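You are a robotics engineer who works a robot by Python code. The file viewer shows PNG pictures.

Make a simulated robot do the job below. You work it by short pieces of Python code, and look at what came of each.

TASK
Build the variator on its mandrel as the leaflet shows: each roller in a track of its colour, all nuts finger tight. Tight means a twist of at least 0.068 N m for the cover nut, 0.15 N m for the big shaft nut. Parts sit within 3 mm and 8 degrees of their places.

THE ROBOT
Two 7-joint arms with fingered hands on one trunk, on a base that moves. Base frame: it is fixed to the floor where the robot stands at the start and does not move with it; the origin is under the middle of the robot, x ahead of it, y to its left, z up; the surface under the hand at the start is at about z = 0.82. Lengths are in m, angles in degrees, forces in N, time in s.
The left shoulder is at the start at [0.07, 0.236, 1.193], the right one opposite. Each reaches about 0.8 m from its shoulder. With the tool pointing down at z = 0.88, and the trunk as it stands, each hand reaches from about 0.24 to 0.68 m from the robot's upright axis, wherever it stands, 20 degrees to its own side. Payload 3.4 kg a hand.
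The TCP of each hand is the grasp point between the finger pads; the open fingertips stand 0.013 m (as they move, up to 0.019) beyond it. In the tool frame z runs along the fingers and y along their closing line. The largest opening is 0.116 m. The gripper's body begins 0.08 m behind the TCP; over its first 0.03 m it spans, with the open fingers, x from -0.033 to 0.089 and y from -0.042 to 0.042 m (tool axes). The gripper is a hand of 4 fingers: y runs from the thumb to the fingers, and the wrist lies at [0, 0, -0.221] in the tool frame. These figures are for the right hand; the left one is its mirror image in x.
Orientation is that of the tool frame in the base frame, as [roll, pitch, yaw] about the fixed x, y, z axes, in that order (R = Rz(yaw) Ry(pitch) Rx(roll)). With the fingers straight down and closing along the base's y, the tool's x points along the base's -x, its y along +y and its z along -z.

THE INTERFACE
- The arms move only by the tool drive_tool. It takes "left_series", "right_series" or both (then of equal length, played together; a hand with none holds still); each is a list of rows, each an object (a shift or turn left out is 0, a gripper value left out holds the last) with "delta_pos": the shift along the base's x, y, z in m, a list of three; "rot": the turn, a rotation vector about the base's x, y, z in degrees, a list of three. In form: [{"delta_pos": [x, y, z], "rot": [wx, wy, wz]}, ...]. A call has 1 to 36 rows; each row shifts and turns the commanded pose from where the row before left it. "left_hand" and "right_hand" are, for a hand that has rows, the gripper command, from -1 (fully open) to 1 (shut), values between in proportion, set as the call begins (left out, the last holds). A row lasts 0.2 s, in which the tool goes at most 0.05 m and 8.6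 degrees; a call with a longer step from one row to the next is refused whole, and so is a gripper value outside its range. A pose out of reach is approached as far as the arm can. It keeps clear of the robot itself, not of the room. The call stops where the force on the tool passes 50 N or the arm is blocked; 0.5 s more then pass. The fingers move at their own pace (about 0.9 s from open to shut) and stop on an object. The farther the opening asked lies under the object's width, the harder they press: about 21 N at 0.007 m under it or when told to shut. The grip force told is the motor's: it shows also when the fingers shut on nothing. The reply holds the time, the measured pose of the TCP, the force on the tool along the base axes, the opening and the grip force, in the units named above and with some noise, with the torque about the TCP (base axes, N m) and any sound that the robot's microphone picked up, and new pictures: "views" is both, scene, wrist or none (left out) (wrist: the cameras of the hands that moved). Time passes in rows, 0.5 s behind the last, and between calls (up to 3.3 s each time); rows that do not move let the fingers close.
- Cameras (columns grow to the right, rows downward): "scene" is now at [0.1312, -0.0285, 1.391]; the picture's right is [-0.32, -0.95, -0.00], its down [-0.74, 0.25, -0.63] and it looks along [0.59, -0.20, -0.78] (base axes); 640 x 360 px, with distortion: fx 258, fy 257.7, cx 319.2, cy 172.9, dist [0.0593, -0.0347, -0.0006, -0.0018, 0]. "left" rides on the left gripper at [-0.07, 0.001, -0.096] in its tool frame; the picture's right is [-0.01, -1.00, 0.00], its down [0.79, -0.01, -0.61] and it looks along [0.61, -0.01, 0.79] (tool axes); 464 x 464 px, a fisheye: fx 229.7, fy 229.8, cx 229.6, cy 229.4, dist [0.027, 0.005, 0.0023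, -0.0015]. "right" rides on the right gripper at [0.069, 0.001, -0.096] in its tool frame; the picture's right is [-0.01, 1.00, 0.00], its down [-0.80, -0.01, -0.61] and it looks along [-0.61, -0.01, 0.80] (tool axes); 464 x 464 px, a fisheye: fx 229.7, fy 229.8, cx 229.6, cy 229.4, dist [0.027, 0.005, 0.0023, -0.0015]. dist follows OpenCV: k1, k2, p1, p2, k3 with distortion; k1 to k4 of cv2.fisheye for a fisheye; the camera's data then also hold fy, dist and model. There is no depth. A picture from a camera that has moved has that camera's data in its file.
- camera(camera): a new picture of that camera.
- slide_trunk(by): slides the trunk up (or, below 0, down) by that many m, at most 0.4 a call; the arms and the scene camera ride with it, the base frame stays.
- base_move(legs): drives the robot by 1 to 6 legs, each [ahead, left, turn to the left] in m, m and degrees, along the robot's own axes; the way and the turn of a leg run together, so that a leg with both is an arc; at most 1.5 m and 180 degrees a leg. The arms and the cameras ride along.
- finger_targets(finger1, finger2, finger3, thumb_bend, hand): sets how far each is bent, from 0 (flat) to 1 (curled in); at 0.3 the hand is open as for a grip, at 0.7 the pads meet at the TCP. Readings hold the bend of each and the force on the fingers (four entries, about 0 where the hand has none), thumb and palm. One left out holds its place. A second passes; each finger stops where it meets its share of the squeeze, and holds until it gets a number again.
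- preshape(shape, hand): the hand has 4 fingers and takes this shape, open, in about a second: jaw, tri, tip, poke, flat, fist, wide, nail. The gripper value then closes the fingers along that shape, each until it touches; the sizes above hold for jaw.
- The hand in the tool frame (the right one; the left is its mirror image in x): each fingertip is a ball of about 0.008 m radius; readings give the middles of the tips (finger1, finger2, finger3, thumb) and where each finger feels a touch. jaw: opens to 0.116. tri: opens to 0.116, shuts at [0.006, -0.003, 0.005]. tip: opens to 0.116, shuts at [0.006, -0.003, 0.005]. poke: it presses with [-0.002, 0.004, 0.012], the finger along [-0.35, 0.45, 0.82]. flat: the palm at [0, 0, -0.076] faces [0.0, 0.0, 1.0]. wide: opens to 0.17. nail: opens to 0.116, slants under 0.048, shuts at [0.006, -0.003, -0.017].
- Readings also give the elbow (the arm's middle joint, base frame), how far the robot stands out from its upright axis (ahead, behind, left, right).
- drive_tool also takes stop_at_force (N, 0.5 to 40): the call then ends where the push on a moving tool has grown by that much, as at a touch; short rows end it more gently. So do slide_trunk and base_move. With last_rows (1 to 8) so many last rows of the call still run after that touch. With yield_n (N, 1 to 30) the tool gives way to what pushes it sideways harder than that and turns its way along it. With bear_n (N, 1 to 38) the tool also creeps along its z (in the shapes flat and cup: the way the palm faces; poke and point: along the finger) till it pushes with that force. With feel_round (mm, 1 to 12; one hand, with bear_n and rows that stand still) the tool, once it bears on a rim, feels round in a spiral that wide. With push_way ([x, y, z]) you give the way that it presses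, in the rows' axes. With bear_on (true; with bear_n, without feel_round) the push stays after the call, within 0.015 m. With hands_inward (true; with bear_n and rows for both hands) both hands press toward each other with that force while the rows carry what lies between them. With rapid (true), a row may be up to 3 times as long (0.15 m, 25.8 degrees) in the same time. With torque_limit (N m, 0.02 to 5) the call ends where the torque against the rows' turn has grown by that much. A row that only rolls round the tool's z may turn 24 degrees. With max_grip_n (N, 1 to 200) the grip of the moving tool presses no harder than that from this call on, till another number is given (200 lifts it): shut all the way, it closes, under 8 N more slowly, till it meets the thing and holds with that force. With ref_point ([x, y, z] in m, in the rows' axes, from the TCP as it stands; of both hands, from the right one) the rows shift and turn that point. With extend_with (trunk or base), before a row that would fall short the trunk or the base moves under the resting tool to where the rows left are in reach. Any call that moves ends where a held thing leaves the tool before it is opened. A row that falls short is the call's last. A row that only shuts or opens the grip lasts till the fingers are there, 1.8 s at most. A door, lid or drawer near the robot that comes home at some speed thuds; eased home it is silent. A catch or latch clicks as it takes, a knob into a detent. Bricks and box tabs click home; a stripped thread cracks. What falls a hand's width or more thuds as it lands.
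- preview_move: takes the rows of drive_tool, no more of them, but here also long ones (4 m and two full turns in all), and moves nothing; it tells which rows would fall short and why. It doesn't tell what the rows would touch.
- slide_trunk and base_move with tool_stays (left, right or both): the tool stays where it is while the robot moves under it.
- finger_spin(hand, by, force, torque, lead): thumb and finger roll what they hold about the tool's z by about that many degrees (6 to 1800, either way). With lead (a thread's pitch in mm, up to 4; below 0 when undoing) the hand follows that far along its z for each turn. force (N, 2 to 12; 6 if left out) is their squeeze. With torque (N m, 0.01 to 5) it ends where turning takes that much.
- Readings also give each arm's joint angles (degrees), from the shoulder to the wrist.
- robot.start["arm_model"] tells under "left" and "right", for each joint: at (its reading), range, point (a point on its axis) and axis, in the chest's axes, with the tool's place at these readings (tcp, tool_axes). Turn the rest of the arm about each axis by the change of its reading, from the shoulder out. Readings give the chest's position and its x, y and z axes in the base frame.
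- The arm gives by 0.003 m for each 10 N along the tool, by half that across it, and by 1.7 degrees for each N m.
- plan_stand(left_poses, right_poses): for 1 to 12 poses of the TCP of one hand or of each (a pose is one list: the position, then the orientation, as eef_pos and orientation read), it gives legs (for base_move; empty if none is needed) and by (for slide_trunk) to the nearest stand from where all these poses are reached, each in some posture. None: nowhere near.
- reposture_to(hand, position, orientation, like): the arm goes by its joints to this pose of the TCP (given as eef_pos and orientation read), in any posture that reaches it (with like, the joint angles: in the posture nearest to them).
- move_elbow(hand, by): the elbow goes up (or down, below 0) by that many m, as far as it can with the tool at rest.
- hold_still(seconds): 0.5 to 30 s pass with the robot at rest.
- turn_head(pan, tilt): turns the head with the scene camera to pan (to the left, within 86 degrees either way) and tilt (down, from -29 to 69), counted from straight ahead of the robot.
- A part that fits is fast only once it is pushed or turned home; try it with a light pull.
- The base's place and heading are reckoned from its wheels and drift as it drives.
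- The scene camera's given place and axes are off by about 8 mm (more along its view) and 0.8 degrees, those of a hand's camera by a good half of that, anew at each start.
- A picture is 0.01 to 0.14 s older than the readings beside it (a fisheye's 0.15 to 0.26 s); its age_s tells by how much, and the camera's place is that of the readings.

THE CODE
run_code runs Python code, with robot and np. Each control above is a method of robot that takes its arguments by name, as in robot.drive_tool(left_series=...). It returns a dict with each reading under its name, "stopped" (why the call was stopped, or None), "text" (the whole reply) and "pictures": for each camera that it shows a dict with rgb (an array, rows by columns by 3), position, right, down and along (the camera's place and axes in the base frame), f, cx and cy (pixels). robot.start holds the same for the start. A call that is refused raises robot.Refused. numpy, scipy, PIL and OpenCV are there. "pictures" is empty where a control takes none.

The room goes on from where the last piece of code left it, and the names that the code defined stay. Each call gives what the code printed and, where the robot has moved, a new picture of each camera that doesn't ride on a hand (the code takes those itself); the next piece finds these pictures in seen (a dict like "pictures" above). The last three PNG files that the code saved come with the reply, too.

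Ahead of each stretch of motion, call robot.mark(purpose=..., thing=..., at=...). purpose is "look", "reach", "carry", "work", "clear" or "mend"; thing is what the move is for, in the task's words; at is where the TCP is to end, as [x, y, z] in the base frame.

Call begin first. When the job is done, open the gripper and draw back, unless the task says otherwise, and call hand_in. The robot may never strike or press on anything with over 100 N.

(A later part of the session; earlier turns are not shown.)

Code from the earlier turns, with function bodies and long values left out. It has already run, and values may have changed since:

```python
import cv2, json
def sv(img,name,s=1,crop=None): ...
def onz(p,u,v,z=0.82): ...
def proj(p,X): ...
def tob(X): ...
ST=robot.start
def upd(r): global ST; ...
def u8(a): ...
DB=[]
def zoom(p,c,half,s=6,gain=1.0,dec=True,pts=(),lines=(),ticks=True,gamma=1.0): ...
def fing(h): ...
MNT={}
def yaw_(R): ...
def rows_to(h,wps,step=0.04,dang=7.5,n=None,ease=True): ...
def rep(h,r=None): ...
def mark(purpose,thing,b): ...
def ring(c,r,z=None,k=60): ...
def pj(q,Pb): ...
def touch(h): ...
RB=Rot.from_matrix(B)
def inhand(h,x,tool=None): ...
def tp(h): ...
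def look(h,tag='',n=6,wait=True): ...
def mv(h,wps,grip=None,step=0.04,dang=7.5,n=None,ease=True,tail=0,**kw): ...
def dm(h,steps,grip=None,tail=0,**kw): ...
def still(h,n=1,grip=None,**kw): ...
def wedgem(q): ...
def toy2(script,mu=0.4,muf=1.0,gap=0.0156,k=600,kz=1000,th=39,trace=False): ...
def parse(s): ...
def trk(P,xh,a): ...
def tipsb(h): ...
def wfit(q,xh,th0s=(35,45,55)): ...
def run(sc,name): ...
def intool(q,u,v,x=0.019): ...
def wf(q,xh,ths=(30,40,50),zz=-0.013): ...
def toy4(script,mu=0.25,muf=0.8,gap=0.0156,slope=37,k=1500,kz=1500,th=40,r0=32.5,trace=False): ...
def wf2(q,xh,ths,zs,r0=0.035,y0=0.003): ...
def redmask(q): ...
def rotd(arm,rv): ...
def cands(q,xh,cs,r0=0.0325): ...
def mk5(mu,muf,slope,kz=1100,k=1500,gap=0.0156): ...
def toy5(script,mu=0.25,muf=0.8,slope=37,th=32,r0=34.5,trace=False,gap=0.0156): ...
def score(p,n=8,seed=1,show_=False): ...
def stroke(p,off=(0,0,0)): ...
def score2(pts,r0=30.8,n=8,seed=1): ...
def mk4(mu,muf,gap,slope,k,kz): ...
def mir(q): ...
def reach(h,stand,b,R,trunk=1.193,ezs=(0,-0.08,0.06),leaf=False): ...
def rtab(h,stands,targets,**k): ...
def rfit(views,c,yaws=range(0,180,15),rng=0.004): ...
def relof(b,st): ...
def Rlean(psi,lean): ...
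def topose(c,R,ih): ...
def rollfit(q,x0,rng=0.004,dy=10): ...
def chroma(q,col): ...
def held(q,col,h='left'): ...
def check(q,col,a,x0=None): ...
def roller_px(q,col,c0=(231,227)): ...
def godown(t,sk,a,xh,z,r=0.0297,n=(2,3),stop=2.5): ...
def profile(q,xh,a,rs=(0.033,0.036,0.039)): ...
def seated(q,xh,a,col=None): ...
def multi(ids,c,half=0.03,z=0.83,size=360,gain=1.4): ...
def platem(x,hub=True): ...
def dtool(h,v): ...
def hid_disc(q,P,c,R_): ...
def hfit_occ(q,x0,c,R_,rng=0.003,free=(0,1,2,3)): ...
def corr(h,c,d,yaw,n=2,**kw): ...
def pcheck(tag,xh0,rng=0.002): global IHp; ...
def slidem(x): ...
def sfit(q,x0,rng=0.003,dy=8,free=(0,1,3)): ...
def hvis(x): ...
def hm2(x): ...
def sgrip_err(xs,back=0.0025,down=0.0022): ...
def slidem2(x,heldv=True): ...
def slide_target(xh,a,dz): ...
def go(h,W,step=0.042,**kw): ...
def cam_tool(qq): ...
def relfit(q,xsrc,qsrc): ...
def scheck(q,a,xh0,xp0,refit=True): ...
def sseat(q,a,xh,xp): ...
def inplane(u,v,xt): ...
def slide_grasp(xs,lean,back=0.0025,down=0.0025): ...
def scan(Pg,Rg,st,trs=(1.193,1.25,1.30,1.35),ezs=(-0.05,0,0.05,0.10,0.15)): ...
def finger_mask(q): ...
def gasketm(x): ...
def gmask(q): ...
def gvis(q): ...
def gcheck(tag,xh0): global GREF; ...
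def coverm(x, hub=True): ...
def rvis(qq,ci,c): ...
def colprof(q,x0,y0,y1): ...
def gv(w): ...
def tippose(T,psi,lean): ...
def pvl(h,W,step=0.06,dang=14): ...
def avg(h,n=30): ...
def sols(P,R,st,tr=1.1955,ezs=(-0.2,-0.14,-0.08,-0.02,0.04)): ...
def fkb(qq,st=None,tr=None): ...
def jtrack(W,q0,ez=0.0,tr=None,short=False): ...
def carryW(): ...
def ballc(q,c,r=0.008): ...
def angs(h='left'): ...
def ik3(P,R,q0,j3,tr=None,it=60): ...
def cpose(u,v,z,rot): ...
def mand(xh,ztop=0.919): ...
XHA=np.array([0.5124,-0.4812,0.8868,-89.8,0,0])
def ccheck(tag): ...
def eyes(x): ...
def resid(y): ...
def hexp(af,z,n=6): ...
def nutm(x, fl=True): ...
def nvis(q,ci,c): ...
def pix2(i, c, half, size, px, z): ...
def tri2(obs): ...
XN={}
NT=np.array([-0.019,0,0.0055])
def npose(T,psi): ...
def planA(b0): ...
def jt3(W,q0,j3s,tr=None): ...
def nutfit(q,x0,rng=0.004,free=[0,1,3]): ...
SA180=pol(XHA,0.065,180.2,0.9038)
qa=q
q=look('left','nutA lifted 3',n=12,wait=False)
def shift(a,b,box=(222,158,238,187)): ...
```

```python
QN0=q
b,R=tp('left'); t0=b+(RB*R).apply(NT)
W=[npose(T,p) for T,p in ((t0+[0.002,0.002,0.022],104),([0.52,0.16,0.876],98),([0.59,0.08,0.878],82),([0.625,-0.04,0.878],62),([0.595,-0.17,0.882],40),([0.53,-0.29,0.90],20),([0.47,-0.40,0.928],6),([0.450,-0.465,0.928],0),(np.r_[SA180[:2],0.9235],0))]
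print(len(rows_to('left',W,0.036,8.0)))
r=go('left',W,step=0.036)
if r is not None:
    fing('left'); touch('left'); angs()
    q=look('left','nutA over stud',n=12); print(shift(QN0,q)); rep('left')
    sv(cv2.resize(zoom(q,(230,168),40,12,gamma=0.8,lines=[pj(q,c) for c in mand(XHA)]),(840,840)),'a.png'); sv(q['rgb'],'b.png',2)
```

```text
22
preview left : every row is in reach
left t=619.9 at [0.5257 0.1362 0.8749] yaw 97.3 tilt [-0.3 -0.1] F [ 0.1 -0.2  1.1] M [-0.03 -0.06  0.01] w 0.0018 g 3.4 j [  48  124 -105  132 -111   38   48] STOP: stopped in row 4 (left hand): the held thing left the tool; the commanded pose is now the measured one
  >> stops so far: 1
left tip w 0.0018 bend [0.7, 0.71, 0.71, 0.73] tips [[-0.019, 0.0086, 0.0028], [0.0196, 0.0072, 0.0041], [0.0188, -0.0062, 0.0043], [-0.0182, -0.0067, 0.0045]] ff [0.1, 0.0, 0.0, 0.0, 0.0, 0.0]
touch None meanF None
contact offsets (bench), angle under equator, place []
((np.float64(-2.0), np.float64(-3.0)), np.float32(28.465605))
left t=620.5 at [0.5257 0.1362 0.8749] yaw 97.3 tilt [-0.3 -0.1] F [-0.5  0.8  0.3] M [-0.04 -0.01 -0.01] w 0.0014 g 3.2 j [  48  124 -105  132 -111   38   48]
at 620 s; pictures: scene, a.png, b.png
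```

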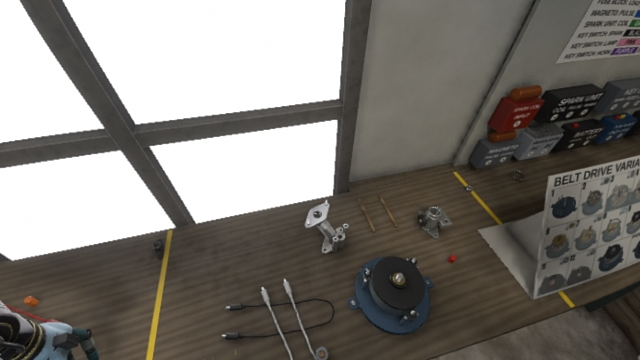

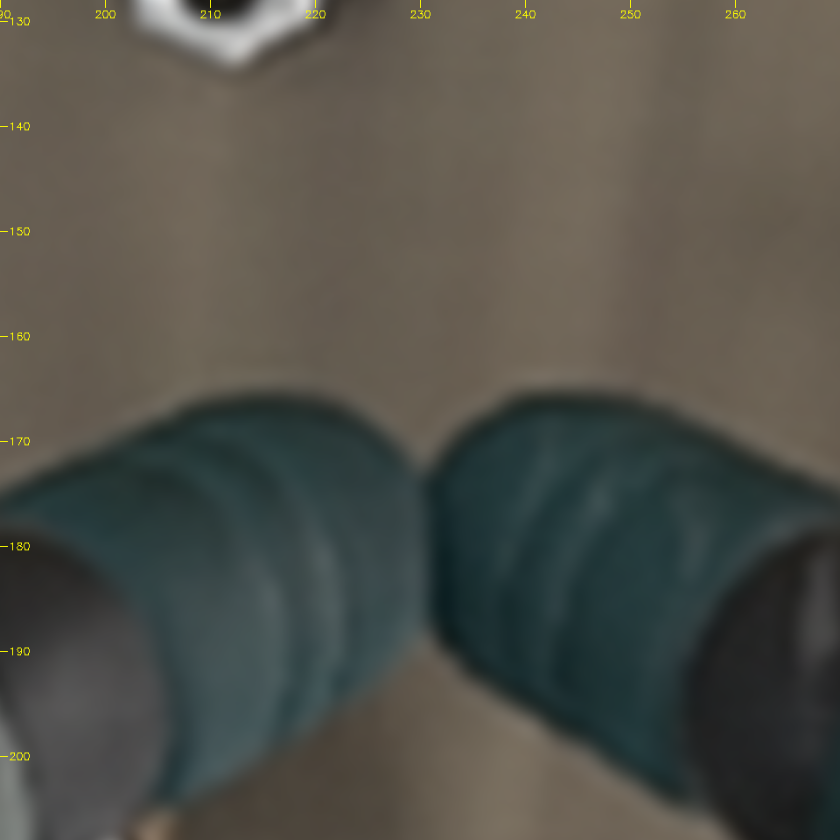

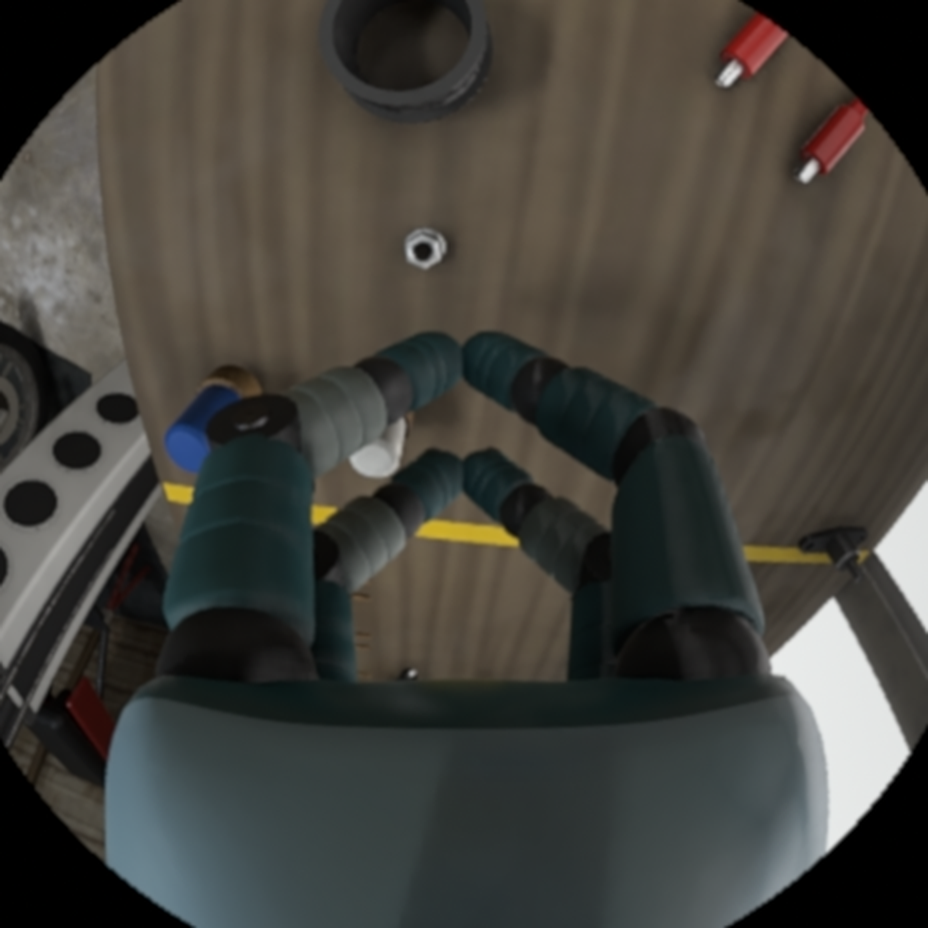

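```python
xn=nutfit(q,[*tob(onz(q,212,125,0.8289))[:2],0.8289,0,0,0],0.003); XN['A']=xn.copy()
ids={p['tag']:p['id'] for p in DB}
def sideview(i,xp=-0.019,res=0.0002):
    p=DB[i]; m,M=MNT['left']; ys=np.arange(0.075,-0.075,-res); zs=np.arange(-0.075,0.02,res); YY,ZZ=np.meshgrid(ys,zs)
    X=np.stack([np.full(YY.size,xp),YY.ravel(),ZZ.ravel()],1); pp=dict(p); pp['position']=np.array(m); pp['right'],pp['down'],pp['along']=M.as_matrix().T
    a=proj(pp,X).astype(np.float32).reshape(YY.shape+(2,)); im=cv2.remap(p['rgbf'],a[...,0],a[...,1],cv2.INTER_CUBIC); im=u8(255*np.clip(im/255,0,1)**0.6).copy()
    for y in np.arange(-0.07,0.071,0.01): X_=int((0.075-y)/res); cv2.line(im,(X_,0),(X_,10),(255,255,0),1); cv2.putText(im,'%d'%round(y*1e3),(X_-8,22),0,0.4,(255,255,0),1)
    for z in np.arange(-0.07,0.021,0.01): Y_=int((z+0.075)/res); cv2.line(im,(0,Y_),(10,Y_),(255,255,0),1); cv2.putText(im,'%d'%round(z*1e3),(12,Y_+4),0,0.4,(255,255,0),1)
    for t in np.array(p['st']['left_fingertips'])[[0,3]]: cv2.circle(im,(int((0.075-t[1])/res),int((t[2]+0.075)/res)),int(0.008/res),(0,255,0),1)
    return im
sv(np.vstack([np.hstack([sideview(ids['cover nails']),sideview(ids['nutA down'])]),np.hstack([sideview(ids['nutA lifted 3']),sideview(ids['nutA over stud'])])]),'a.png')
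```

```text
fit [0.5076, 0.172, 0.8289, 12.9043, 0.0, 0.0] n 56 med px 0.26 sd [0.15, 0.13, 4.7]
at 620 s; pictures: a.png
```

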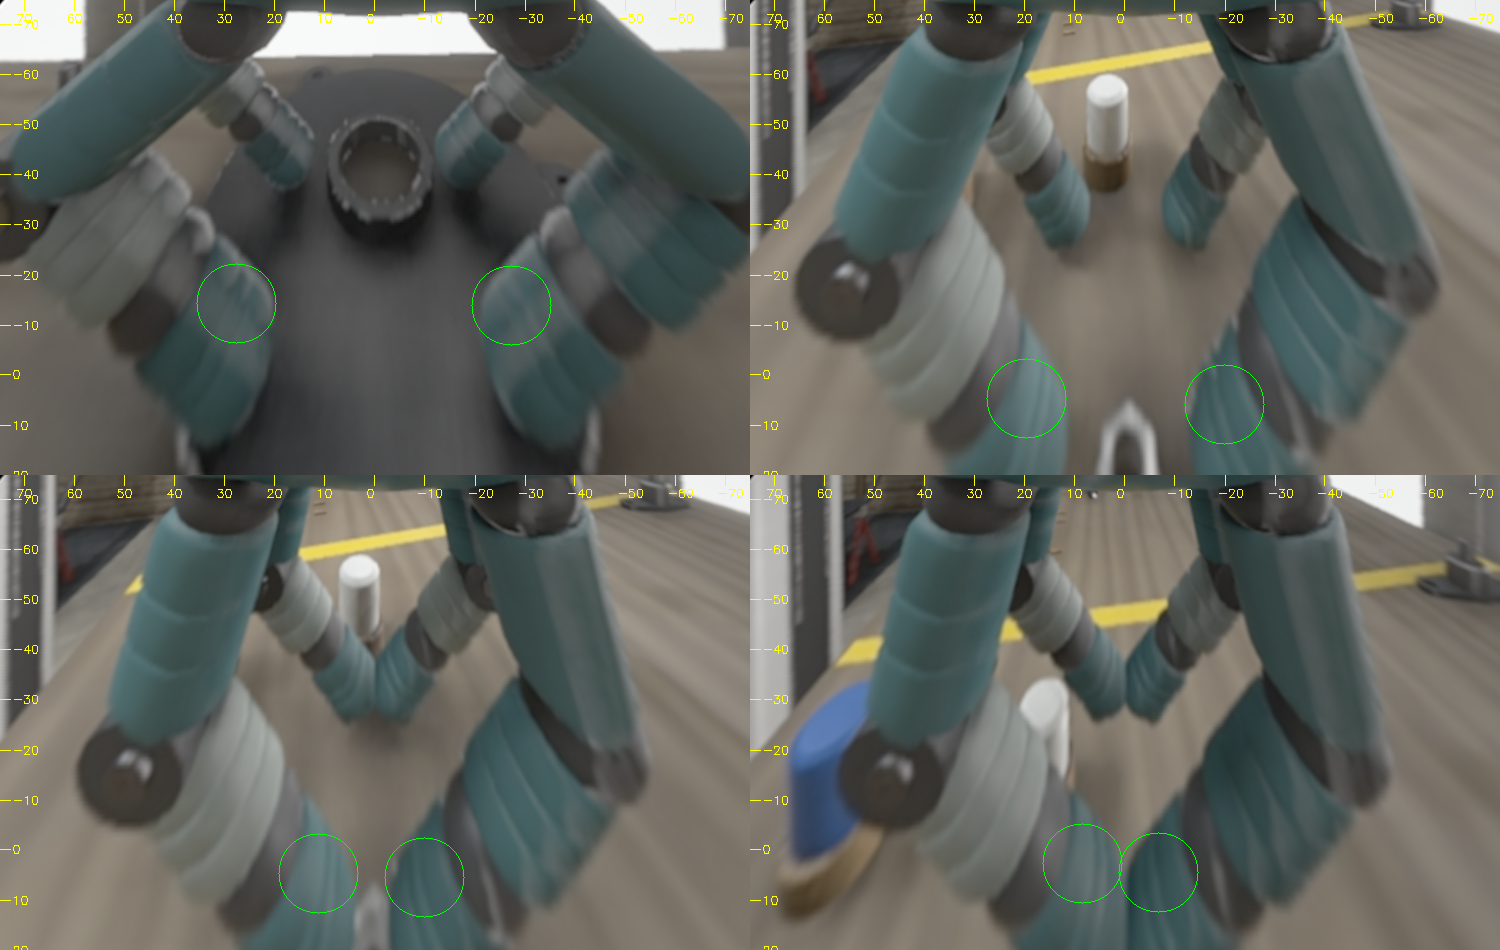

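```python
def sideview2(i,res=0.0002):
    p=DB[i]; m,M=MNT['left']; ys=np.arange(0.075,-0.075,-res); zs=np.arange(-0.065,0.03,res); YY,ZZ=np.meshgrid(ys,zs)
    X=np.stack([np.full(YY.size,0.019),YY.ravel(),ZZ.ravel()],1); pp=dict(p); pp['position']=np.array(m); pp['right'],pp['down'],pp['along']=M.as_matrix().T
    a=proj(pp,X).astype(np.float32).reshape(YY.shape+(2,)); im=cv2.remap(p['rgbf'],a[...,0],a[...,1],cv2.INTER_CUBIC); im=u8(255*np.clip(im/255,0,1)**0.6).copy()
    for y in np.arange(-0.07,0.071,0.01): X_=int((0.075-y)/res); cv2.line(im,(X_,0),(X_,10),(255,255,0),1); cv2.putText(im,'%d'%round(y*1e3),(X_-8,22),0,0.4,(255,255,0),1)
    for z in np.arange(-0.06,0.031,0.01): Y_=int((z+0.065)/res); cv2.line(im,(0,Y_),(10,Y_),(255,255,0),1); cv2.putText(im,'%d'%round(z*1e3),(12,Y_+4),0,0.4,(255,255,0),1)
    for t in np.array(p['st']['left_fingertips'])[[1,2]]: cv2.circle(im,(int((0.075-t[1])/res),int((t[2]+0.065)/res)),int(0.008/res),(0,255,0),1)
    return im
sv(np.vstack([np.hstack([sideview2(ids['cover nails']),sideview2(ids['nutA down'])]),np.hstack([sideview2(ids['cover fingers2']),sideview2(ids['nutA over stud'])])]),'a.png')
```

```text
at 620 s; pictures: a.png
```

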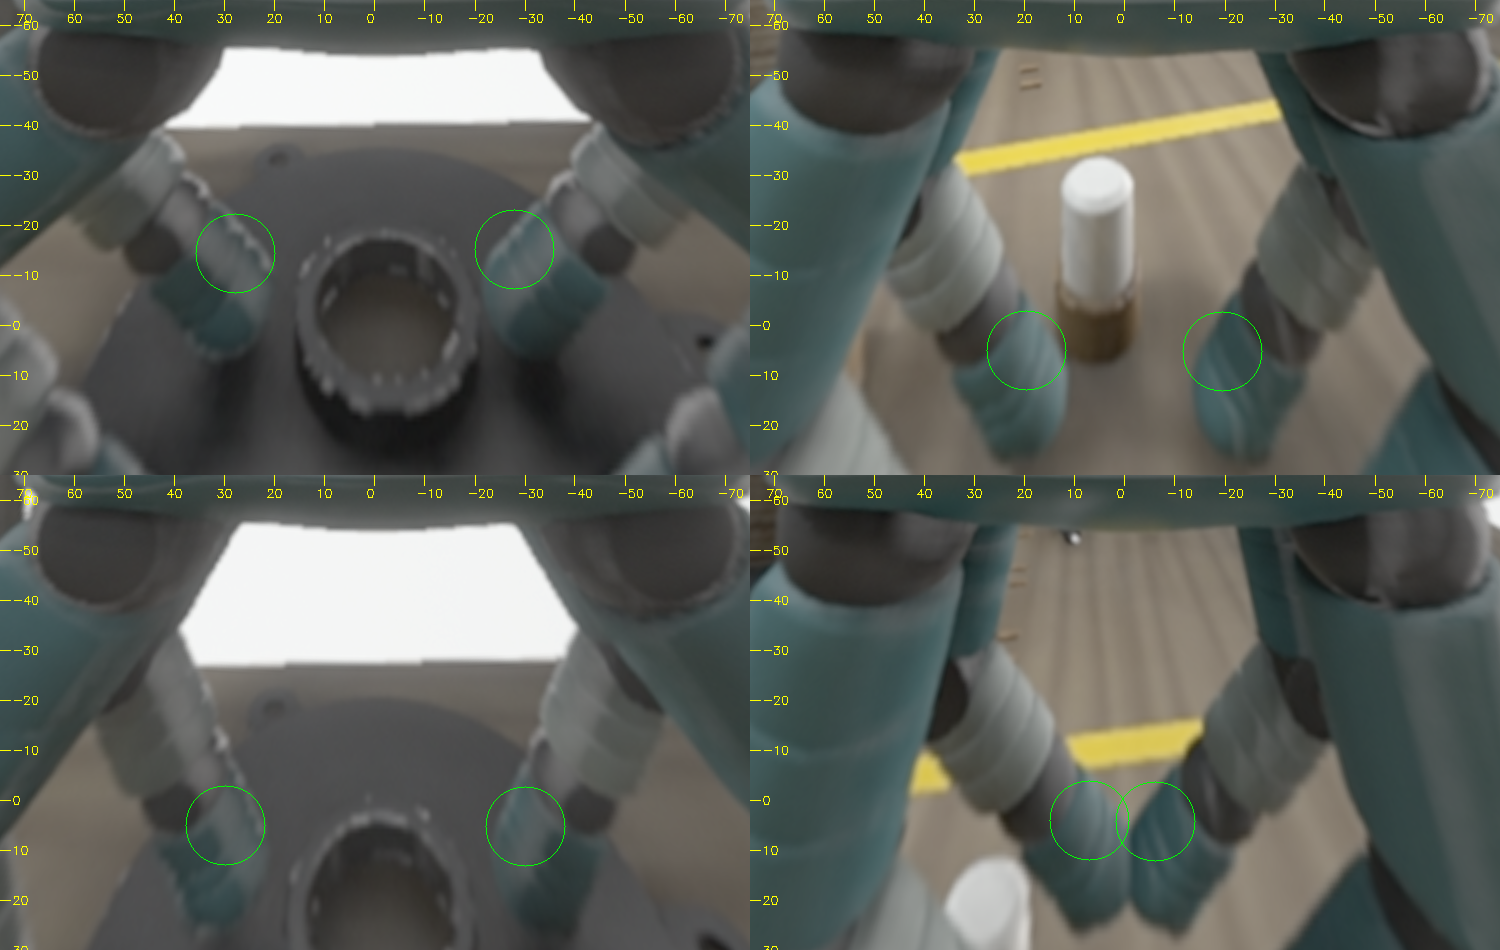

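```python
mark('mend','cover nut',npose([xn[0],xn[1],0.815],96)[0])
r=upd(robot.preshape(shape='nail',hand='left')); fing('left')
P,R=npose([xn[0],xn[1],0.8395],96)
b,_=tp('left')
r=mv('left',[(P+[0,0,0.008],R),(P,R)],n=5,grip=gv(0.030),max_grip_n=200,stop_at_force=3.0); fing('left')
q=look('left','nutA nail hover',n=12); fing('left'); print(np.round(tipsb('left'),4))
xn=nutfit(q,xn,0.003); print('nut in tool',np.round(inhand('left',xn)[0],4))
sv(sideview2(q['id']),'a.png'); sv(cv2.resize(zoom(q,(232,215),90,5,lines=[pj(q,c) for c in nutm(xn)]),(900,900)),'b.png')
```

```text
left nail w 0.1152 bend [0.34, 0.33, 0.32, 0.3] tips [[-0.0194, 0.0599, 0.0064], [0.0184, 0.0622, 0.0055], [0.0193, -0.0632, 0.0066], [-0.0181, -0.0639, 0.0062]] ff [0.1, 0.0, 0.1, 0.0, 0.0, 0.0]
left t=623.4 at [0.5096 0.1531 0.845 ] yaw 96.0 tilt [-0. -0.] F [-0.3 -0.4  1. ] M [-0.   -0.02 -0.01] w 0.0301 g 0.1 j [  47  121 -112  128 -116   32   49]
  >> stops so far: 1
left nail w 0.0301 bend [0.64, 0.64, 0.64, 0.48] tips [[-0.0187, 0.0229, -0.0178], [0.0188, 0.0224, -0.0169], [0.0185, -0.0232, -0.0166], [-0.0188, -0.0225, -0.0172]] ff [0.1, 0.0, 0.1, 0.1, 0.1, 0.1]
left nail w 0.0301 bend [0.64, 0.63, 0.63, 0.48] tips [[-0.0187, 0.0229, -0.0178], [0.0188, 0.0224, -0.0169], [0.0185, -0.0232, -0.0166], [-0.0189, -0.023, -0.0186]] ff [0.1, 0.0, 0.0, 0.0, 0.1, 0.0]
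[[0.4837 0.1703 0.863 ]
 [0.4884 0.1331 0.862 ]
 [0.5337 0.1386 0.8616]
 [0.5292 0.1757 0.8637]]
fit [0.5071, 0.173, 0.8289, 9.2531, 0.0, 0.0] n 54 med px 0.27 sd [0.13, 0.12, 3.92]
nut in tool [-0.0187 -0.0008  0.0163]
at 624 s; pictures: scene, a.png, b.png
```

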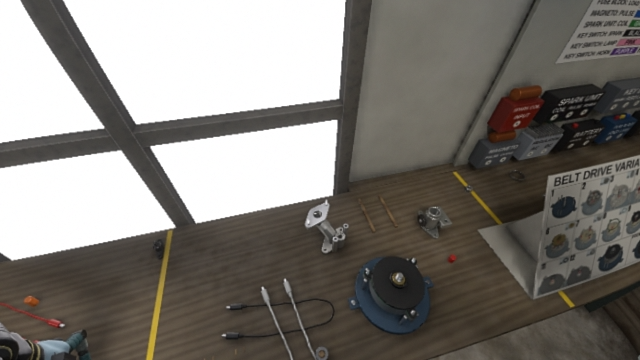

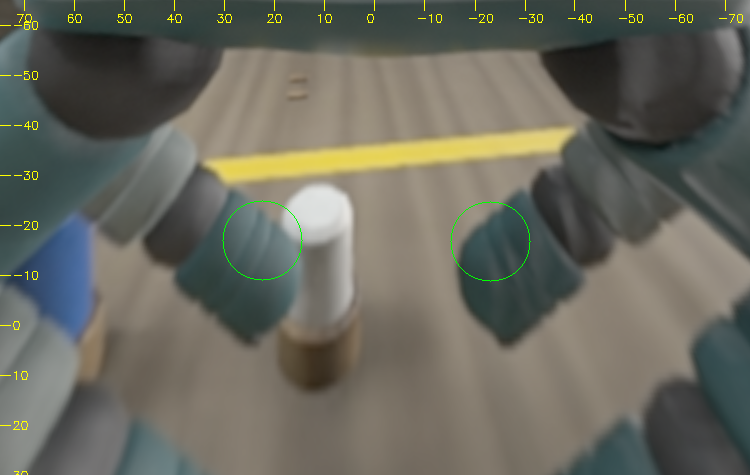

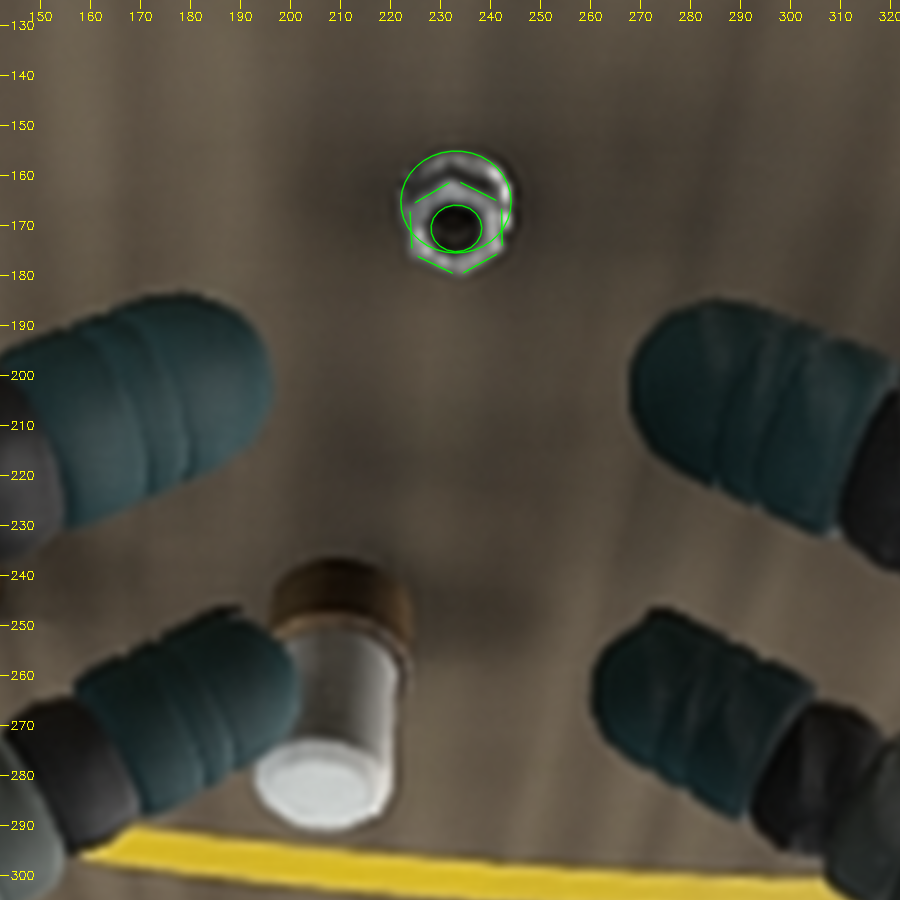

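```python
XN['A']=xn.copy(); LN=-64; FT=np.array([0.019,0,0.0047])
def fpose(T,psi,lean=None): R=Rlean(psi,LN if lean is None else lean); return topose(T,R,FT),R
b0,R0=tp('left'); q0=np.array(ST['left_joint angles'])
nA=np.r_[xn[:2],0.8286]
W=[(b0+[0.004,0,0.025],Rlean(104,-3)),fpose(nA+[0.02,-0.02,0.058],128,-24),fpose(nA+[0.012,-0.005,0.064],152,-48),fpose(nA+[0.003,0,0.058],170)]
WD=[fpose(nA,170)]
def carryA(t0,stud,p0,p1):
    return [fpose(T,p) for T,p in ((t0+[0.004,0,0.03],p0),([0.54,0.13,0.885],p0+3),([0.555,0.0,0.89],p0+11),([0.54,-0.15,0.895],p0+21),([0.50,-0.30,0.915],p1-9),([0.46,-0.42,0.935],p1-2),(np.r_[stud[:2],0.9245],p1))]
WC=carryA(nA,SA180,170,212)
jt3(W+WD+WC,q0,[-112,-115,-120,-125,-128])
r=pvl('left',W+WD+WC,0.05,10)
```

```text
[56, 126, -112, 132, -115, 43, 53] m 12 e 0.000 tcp [0.513 0.154 0.87 ] wrist [0.515 0.143 1.091] elb [0.35 0.24 1.33]
[72, 117, -113, 130, -115, 79, 83] m 14 e 0.000 tcp [0.518 0.165 0.899] wrist [0.573 0.094 1.101] elb [0.38 0.24 1.28]
[73, 98, -114, 109, -94, 98, 100] m 17 e 0.000 tcp [0.511 0.172 0.91 ] wrist [0.656 0.095 1.058] elb [0.46 0.22 1.25]
[66, 85, -115, 85, -74, 104, 100] m 11 e 0.000 tcp [0.506 0.174 0.906] wrist [0.702 0.139 1.003] elb [0.51 0.2  1.23]
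[58, 75, -117, 74, -70, 95, 96] m 20 e 0.000 tcp [0.503 0.174 0.848] wrist [0.699 0.139 0.945] elb [0.53 0.17 1.2 ]
[65, 80, -119, 80, -72, 99, 98] m 16 e 0.000 tcp [0.507 0.174 0.878] wrist [0.703 0.139 0.975] elb [0.52 0.18 1.22]
[73, 78, -121, 81, -67, 104, 104] m 11 e 0.000 tcp [0.536 0.131 0.904] wrist [0.733 0.106 1.001] elb [0.54 0.17 1.22]
[77, 66, -123, 83, -51, 99, 121] m 16 e 0.000 tcp [ 0.551 -0.     0.909] wrist [0.75  0.003 1.006] elb [0.57 0.13 1.22]
[81, 52, -125, 87, -34, 83, 136] m 22 e 0.000 tcp [ 0.536 -0.151  0.914] wrist [ 0.731 -0.113  1.011] elb [0.61 0.08 1.22]
[85, 38, -126, 93, -19, 61, 148] m 21 e 0.000 tcp [ 0.496 -0.302  0.934] wrist [ 0.679 -0.224  1.031] elb [0.63 0.01 1.22]
[88, 19, -127, 89, -4, 46, 152] m 20 e 0.000 tcp [ 0.456 -0.422  0.954] wrist [ 0.629 -0.323  1.051] elb [ 0.63 -0.08  1.24]
[86, 7, -128, 78, 5, 45, 151] m 19 e 0.000 tcp [ 0.444 -0.484  0.944] wrist [ 0.613 -0.378  1.041] elb [ 0.61 -0.14  1.23]
26 rows: every row is in reach
at 624 s; pictures: scene
```

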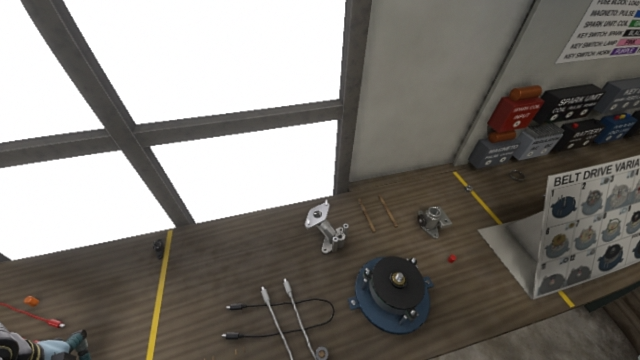

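```python
mark('mend','cover nut',fpose(nA,170)[0])
r=go('left',W,step=0.04,dang=8.0)
if r is not None and not r['stopped']:
    r=upd(robot.preshape(shape='tip',hand='left'))
    r=mv('left',[fpose(nA+[0,0,0.038],170)],n=4,grip=gv(0.021),max_grip_n=200,stop_at_force=4.0)
    q=look('left','nutA lean hover',n=12); rep('left'); fing('left'); print(np.round(tipsb('left'),4))
    xn=nutfit(q,xn,0.004); b,R=tp('left'); tip=b+(RB*R).apply(FT); print('tip',np.round(tip,4),'nut-tip mm',np.round((xn[:2]-tip[:2])*1e3,2))
    TUBE=[ring([0.495,0.238,0.853],0.021),ring([0.496,0.110,0.853],0.008)]
    sv(cv2.resize(zoom(q,(232,255),110,4,lines=[pj(q,c) for c in nutm(xn)+TUBE],gamma=0.8),(900,900)),'a.png')
```

```text
preview left : every row is in reach
left t=628.1 at [0.5061 0.1738 0.9057] yaw 170.0 tilt [-50.7   8.9] F [-0.4  0.6 -0.2] M [-0.01 -0.   -0.03] w 0.0301 g 0.1 j [ 47  86 -95  86 -76 104 100]
  >> stops so far: 1
left t=630.6 at [0.5031 0.1738 0.8857] yaw 170.0 tilt [-50.7   8.9] F [-0.6  0.6  0.2] M [0.   0.   0.02] w 0.0255 g 5.1 j [ 45  83 -96  83 -76 102 100]
  >> stops so far: 1
left t=631.1 at [0.5022 0.1745 0.8849] yaw 170.0 tilt [-50.7   9. ] F [ 0.7 -0.1 -0.2] M [-0.01 -0.01 -0.03] w 0.0192 g 0.0 j [ 45  83 -96  83 -76 102 100]
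left tip w 0.0192 bend [0.67, 0.68, 0.67, 0.64] tips [[-0.0192, 0.0129, 0.0018], [0.0191, 0.0129, 0.0018], [0.0193, -0.0127, 0.0019], [-0.0191, -0.0137, 0.0033]] ff [0.0, 0.0, 0.0, 0.0, 0.1, 0.0]
[[0.4901 0.1635 0.9014]
 [0.5066 0.1606 0.8669]
 [0.5111 0.1858 0.8667]
 [0.4935 0.1899 0.9007]]
fit [0.5062, 0.1734, 0.8289, 9.0227, 0.0, 0.0] n 54 med px 0.13 sd [0.15, 0.14, 4.71]
tip [0.5062 0.1738 0.8658] nut-tip mm [ 0.01 -0.36]
at 631 s; pictures: scene, a.png
```

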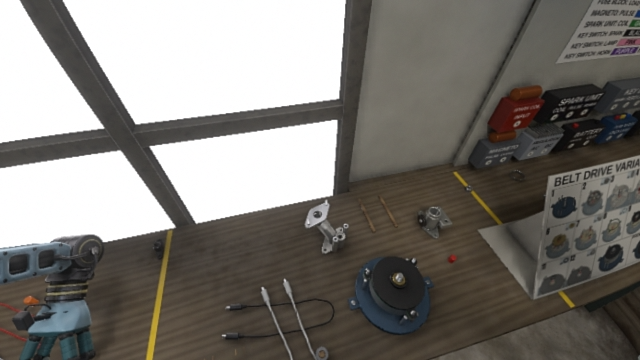

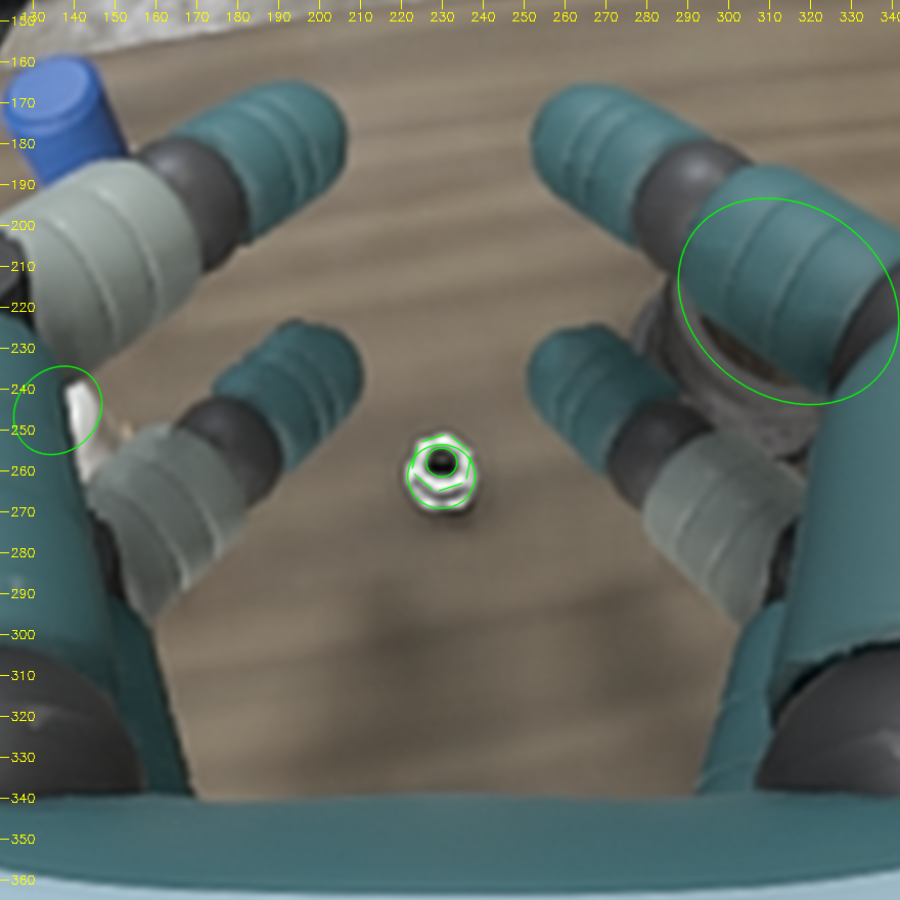

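```python
d=np.r_[(xn[:2]-tip[:2])*0.8,0.8305-tip[2]]
r=dm('left',[(d*[0.7,0.7,0.45],0,1),(d*[0.3,0.3,0.35],0,1),(d*[0,0,0.2],0,1)],stop_at_force=3.0); fing('left')
if not r['stopped']:
    r=still('left',7,bear_n=2.5,push_way=[0,0,-1]); fing('left'); touch('left'); angs()
q=look('left','nutA lean down',n=12,wait=False)
xn=nutfit(q,xn,0.002); b,R=tp('left'); tip=b+(RB*R).apply(FT); print('tip',np.round(tip,4),'nut-tip mm',np.round((xn[:2]-tip[:2])*1e3,2))
T=b+(RB*R).apply(np.array(ST['left_fingertips'])[1:3])
sv(cv2.resize(zoom(q,(232,238),50,9,lines=[pj(q,c) for c in nutm(xn)+[ballc(q,c) for c in T]],gamma=0.8),(900,900)),'a.png')
```

```text
left t=633.1 at [0.5022 0.1742 0.8496] yaw 170.0 tilt [-50.7   9. ] F [-0.1  0.2 -0.5] M [-0.03 -0.02 -0.01] w 0.0211 g 0.0 j [  47   77 -103   76  -74   97   97]
  >> stops so far: 1
left tip w 0.0211 bend [0.62, 0.63, 0.63, 0.63] tips [[-0.0191, 0.0194, 0.0053], [0.019, 0.0174, 0.0053], [0.0185, -0.0179, 0.0046], [-0.019, -0.018, 0.0046]] ff [0.0, 0.0, 0.0, 0.0, 0.0, 0.0]
left t=634.6 at [0.5009 0.1732 0.8474] yaw 169.9 tilt [-50.7   9. ] F [ 0.6 -0.3  3.5] M [-0.01  0.02  0.01] w 0.0210 g 0.1 j [  47   76 -103   75  -74   97   97]
  >> stops so far: 1
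left tip w 0.021 bend [0.62, 0.63, 0.63, 0.63] tips [[-0.0191, 0.0194, 0.0053], [0.0191, 0.0176, 0.004], [0.0185, -0.0179, 0.0046], [-0.019, -0.018, 0.0046]] ff [0.1, 2.4, 1.2, 0.0, 0.0, 0.0]
touch [None, [0.023, 0.0192, 0.0139], [0.0227, -0.02, 0.014], None] meanF [0.09 0.   0.53]
contact offsets (bench), angle under equator, place [([-7.4, -0.3, -7.8], 46.8, [0.4951, 0.1548, 0.8207]), ([-6.1, 3.2, -7.9], 48.7, [0.5018, 0.1934, 0.8209])]
fit [0.5059, 0.1734, 0.8289, 10.7735, 0.0, 0.0] n 54 med px 0.24 sd [0.12, 0.16, 4.55]
tip [0.5049 0.1725 0.8283] nut-tip mm [1.04 0.88]
at 635 s; pictures: scene, a.png
```

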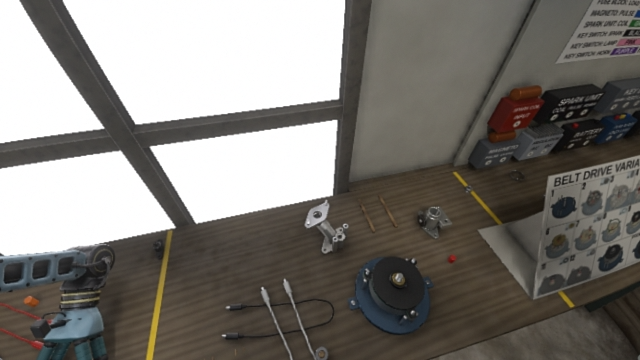

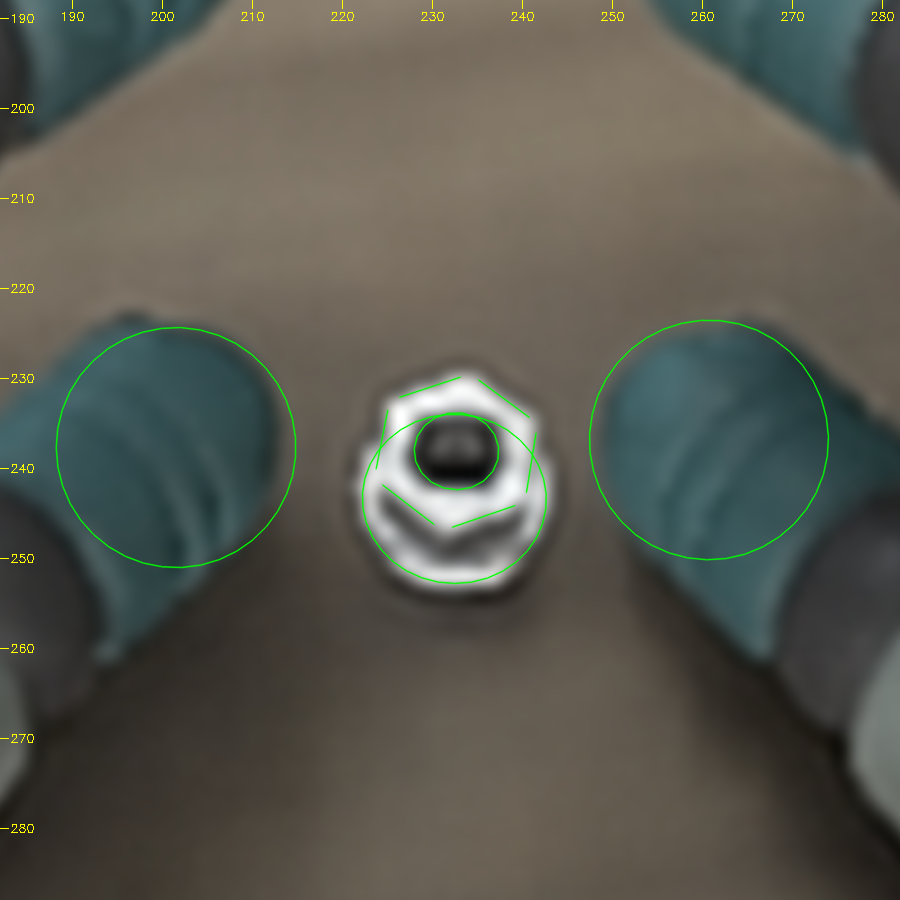

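```python
r=still('left',5,grip=1.0,bear_n=2.0,push_way=[0,0,-1],max_grip_n=3); fing('left'); touch('left'); angs()
qa=look('left','nutA lean pinched',n=12,wait=False)
mark('carry','cover nut',fpose(SA180+[0,0,0.008],212)[0])
r=dm('left',[([0,0,0.002],0,1),([0,0,0.004],0,1)],tail=2); fing('left'); touch('left'); angs()
q=look('left','nutA lean lifted',n=12,wait=False); print(shift(qa,q,(224,228,238,254)))
sv(np.hstack([cv2.resize(zoom(p,(231,240),24,14,gamma=0.9),(600,600)) for p in (qa,q)]),'a.png')
```

```text
left t=636.6 at [0.5011 0.1734 0.8477] yaw 169.9 tilt [-50.7   9. ] F [-1.1  0.2  2.2] M [-0.04  0.02  0.03] w 0.0030 g 2.5 j [  47   76 -103   75  -74   97   97]
  >> stops so far: 1
left tip w 0.003 bend [0.71, 0.67, 0.68, 0.69] tips [[-0.0186, 0.0057, 0.0035], [0.0187, 0.012, 0.0055], [0.0184, -0.01, 0.0043], [-0.0186, -0.0067, 0.0034]] ff [0.0, 5.0, 3.4, 0.0, 0.0, 0.0]
touch [None, [0.0203, 0.0084, 0.0079], [0.019, -0.0041, 0.0043], None] meanF [-0.31 -0.17  1.56]
contact offsets (bench), angle under equator, place [([-0.8, 3.8, -2.5], 32.6, [0.5013, 0.1648, 0.826]), ([-0.8, -5.9, -0.5], 5.2, [0.5062, 0.1767, 0.8288])]
left t=637.5 at [0.5011 0.1734 0.8537] yaw 169.9 tilt [-50.7   9. ] F [ 0.  -0.1 -1.1] M [ 0.01 -0.03 -0.01] w 0.0030 g 3.1 j [  47   78 -103   77  -74   98   98]
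  >> stops so far: 1
left tip w 0.003 bend [0.71, 0.67, 0.68, 0.69] tips [[-0.0186, 0.0057, 0.0035], [0.0187, 0.012, 0.0055], [0.0184, -0.01, 0.0043], [-0.0186, -0.0067, 0.0034]] ff [0.1, 3.3, 3.3, 0.0, 0.1, 0.0]
touch [None, [0.0183, 0.0061, 0.005], [0.0187, -0.0034, 0.0052], None] meanF [0.32 0.24 0.26]
contact offsets (bench), angle under equator, place [([1.3, 5.8, 0.6], -5.6, [0.5034, 0.1668, 0.8351]), ([-1.8, -6.4, -0.7], 5.7, [0.5051, 0.1762, 0.8346])]
((np.float64(0.0), np.float64(0.125)), np.float32(14.816129))
at 638 s; pictures: scene, a.png
```

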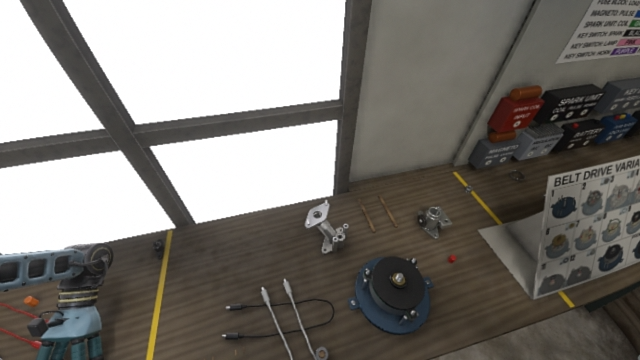

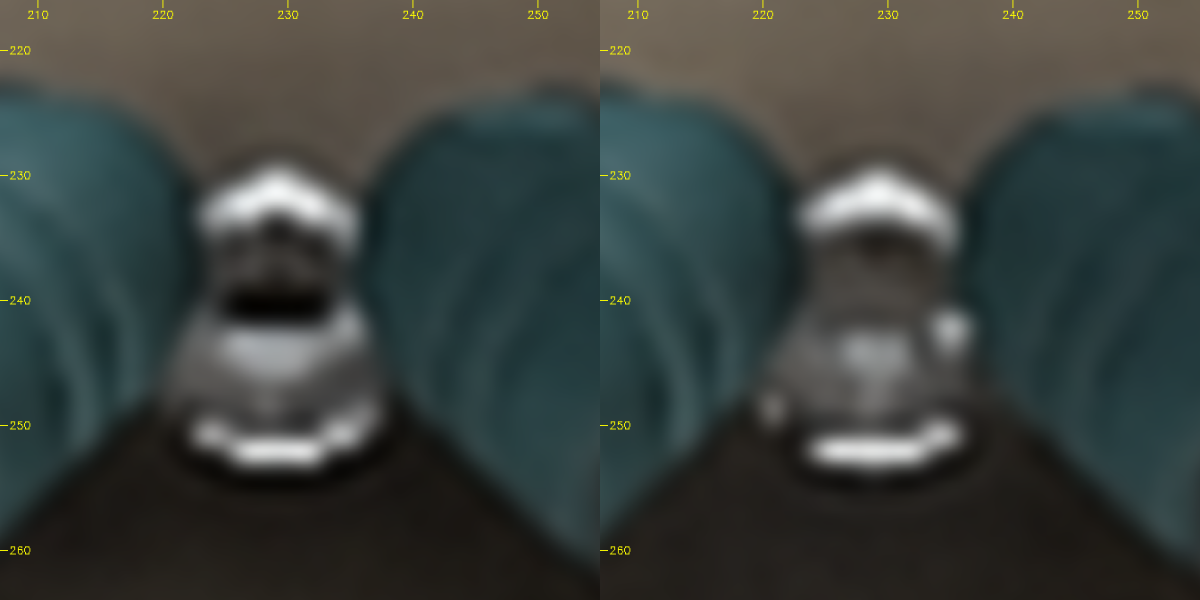

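```python
def nutheld(q,px=None):
    b,R=tp('left'); ball=b+(RB*R).apply(FT); z=ball[2]+0.0005
    return np.r_[tob(onz(q,*px,z))[:2],z,yaw_(R)+90,0,0]
xnh=nutheld(q,(229.1,238.0)); print(xnh, np.round(inhand('left',xnh)[0],4)); NREF=(xnh,q); IHN=inhand('left',xnh)
b,R=tp('left'); t0=b+(RB*R).apply(FT)
def napose(T,psi): R=Rlean(psi,LN); return topose(T,R,IHN[0]),R     # T: middle of the nut's top face
W=[napose(T,p) for T,p in ((t0+[0.003,0,0.028],170),([0.522,0.14,0.888],172),([0.528,0.02,0.892],180),([0.52,-0.14,0.897],191),([0.49,-0.29,0.92],203),([0.458,-0.42,0.94],210),(np.r_[SA180[:2],0.9038+0.0084+0.026],212))]
r=go('left',W,step=0.04)
if r is not None:
    fing('left'); angs()
    q=look('left','nutA over stud',n=12); print(shift(NREF[1],q,(224,228,238,254))); rep('left'); print(relfit(q,*NREF))
    sv(cv2.resize(zoom(q,(230,262),45,10,gamma=0.8,lines=[pj(q,c) for c in mand(XHA)+nutm(relfit(q,*NREF))]),(900,900)),'a.png'); sv(q['rgb'],'b.png',2)
```

```text
[  0.5062   0.1715   0.8353 259.9241   0.       0.    ] [0.0189 0.0011 0.0037]
preview left : every row is in reach
left t=642.7 at [ 0.4427 -0.4831  0.9568] yaw -148.0 tilt [-43.7 -27.3] F [-0.3  0.2  0. ] M [-0.02  0.01  0.01] w 0.0001 g 3.0 j [  74   16 -107   82  -28   47  172]
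  >> heard: thud
  >> stops so far: 1
left tip w 0.0001 bend [0.71, 0.71, 0.71, 0.7] tips [[-0.0195, 0.0057, 0.0064], [0.0187, 0.0064, 0.0044], [0.0188, -0.007, 0.0051], [-0.0198, -0.0065, 0.0056]] ff [0.0, 0.0, 0.1, 0.1, 0.1, 0.0]
contact offsets (bench), angle under equator, place []
((np.float64(-2.0), np.float64(1.125)), np.float32(50.032013))
left t=643.2 at [ 0.4429 -0.4825  0.9578] yaw -148.0 tilt [-43.8 -27.3] F [-0.7 -0.6  0. ] M [-0.01 -0.01  0.01] w 0.0001 g 2.9 j [  74   16 -107   82  -28   47  172]
[  0.4476  -0.4808   0.9392 -57.9709   0.0287   0.2161]
at 643 s; pictures: scene, a.png, b.png
```

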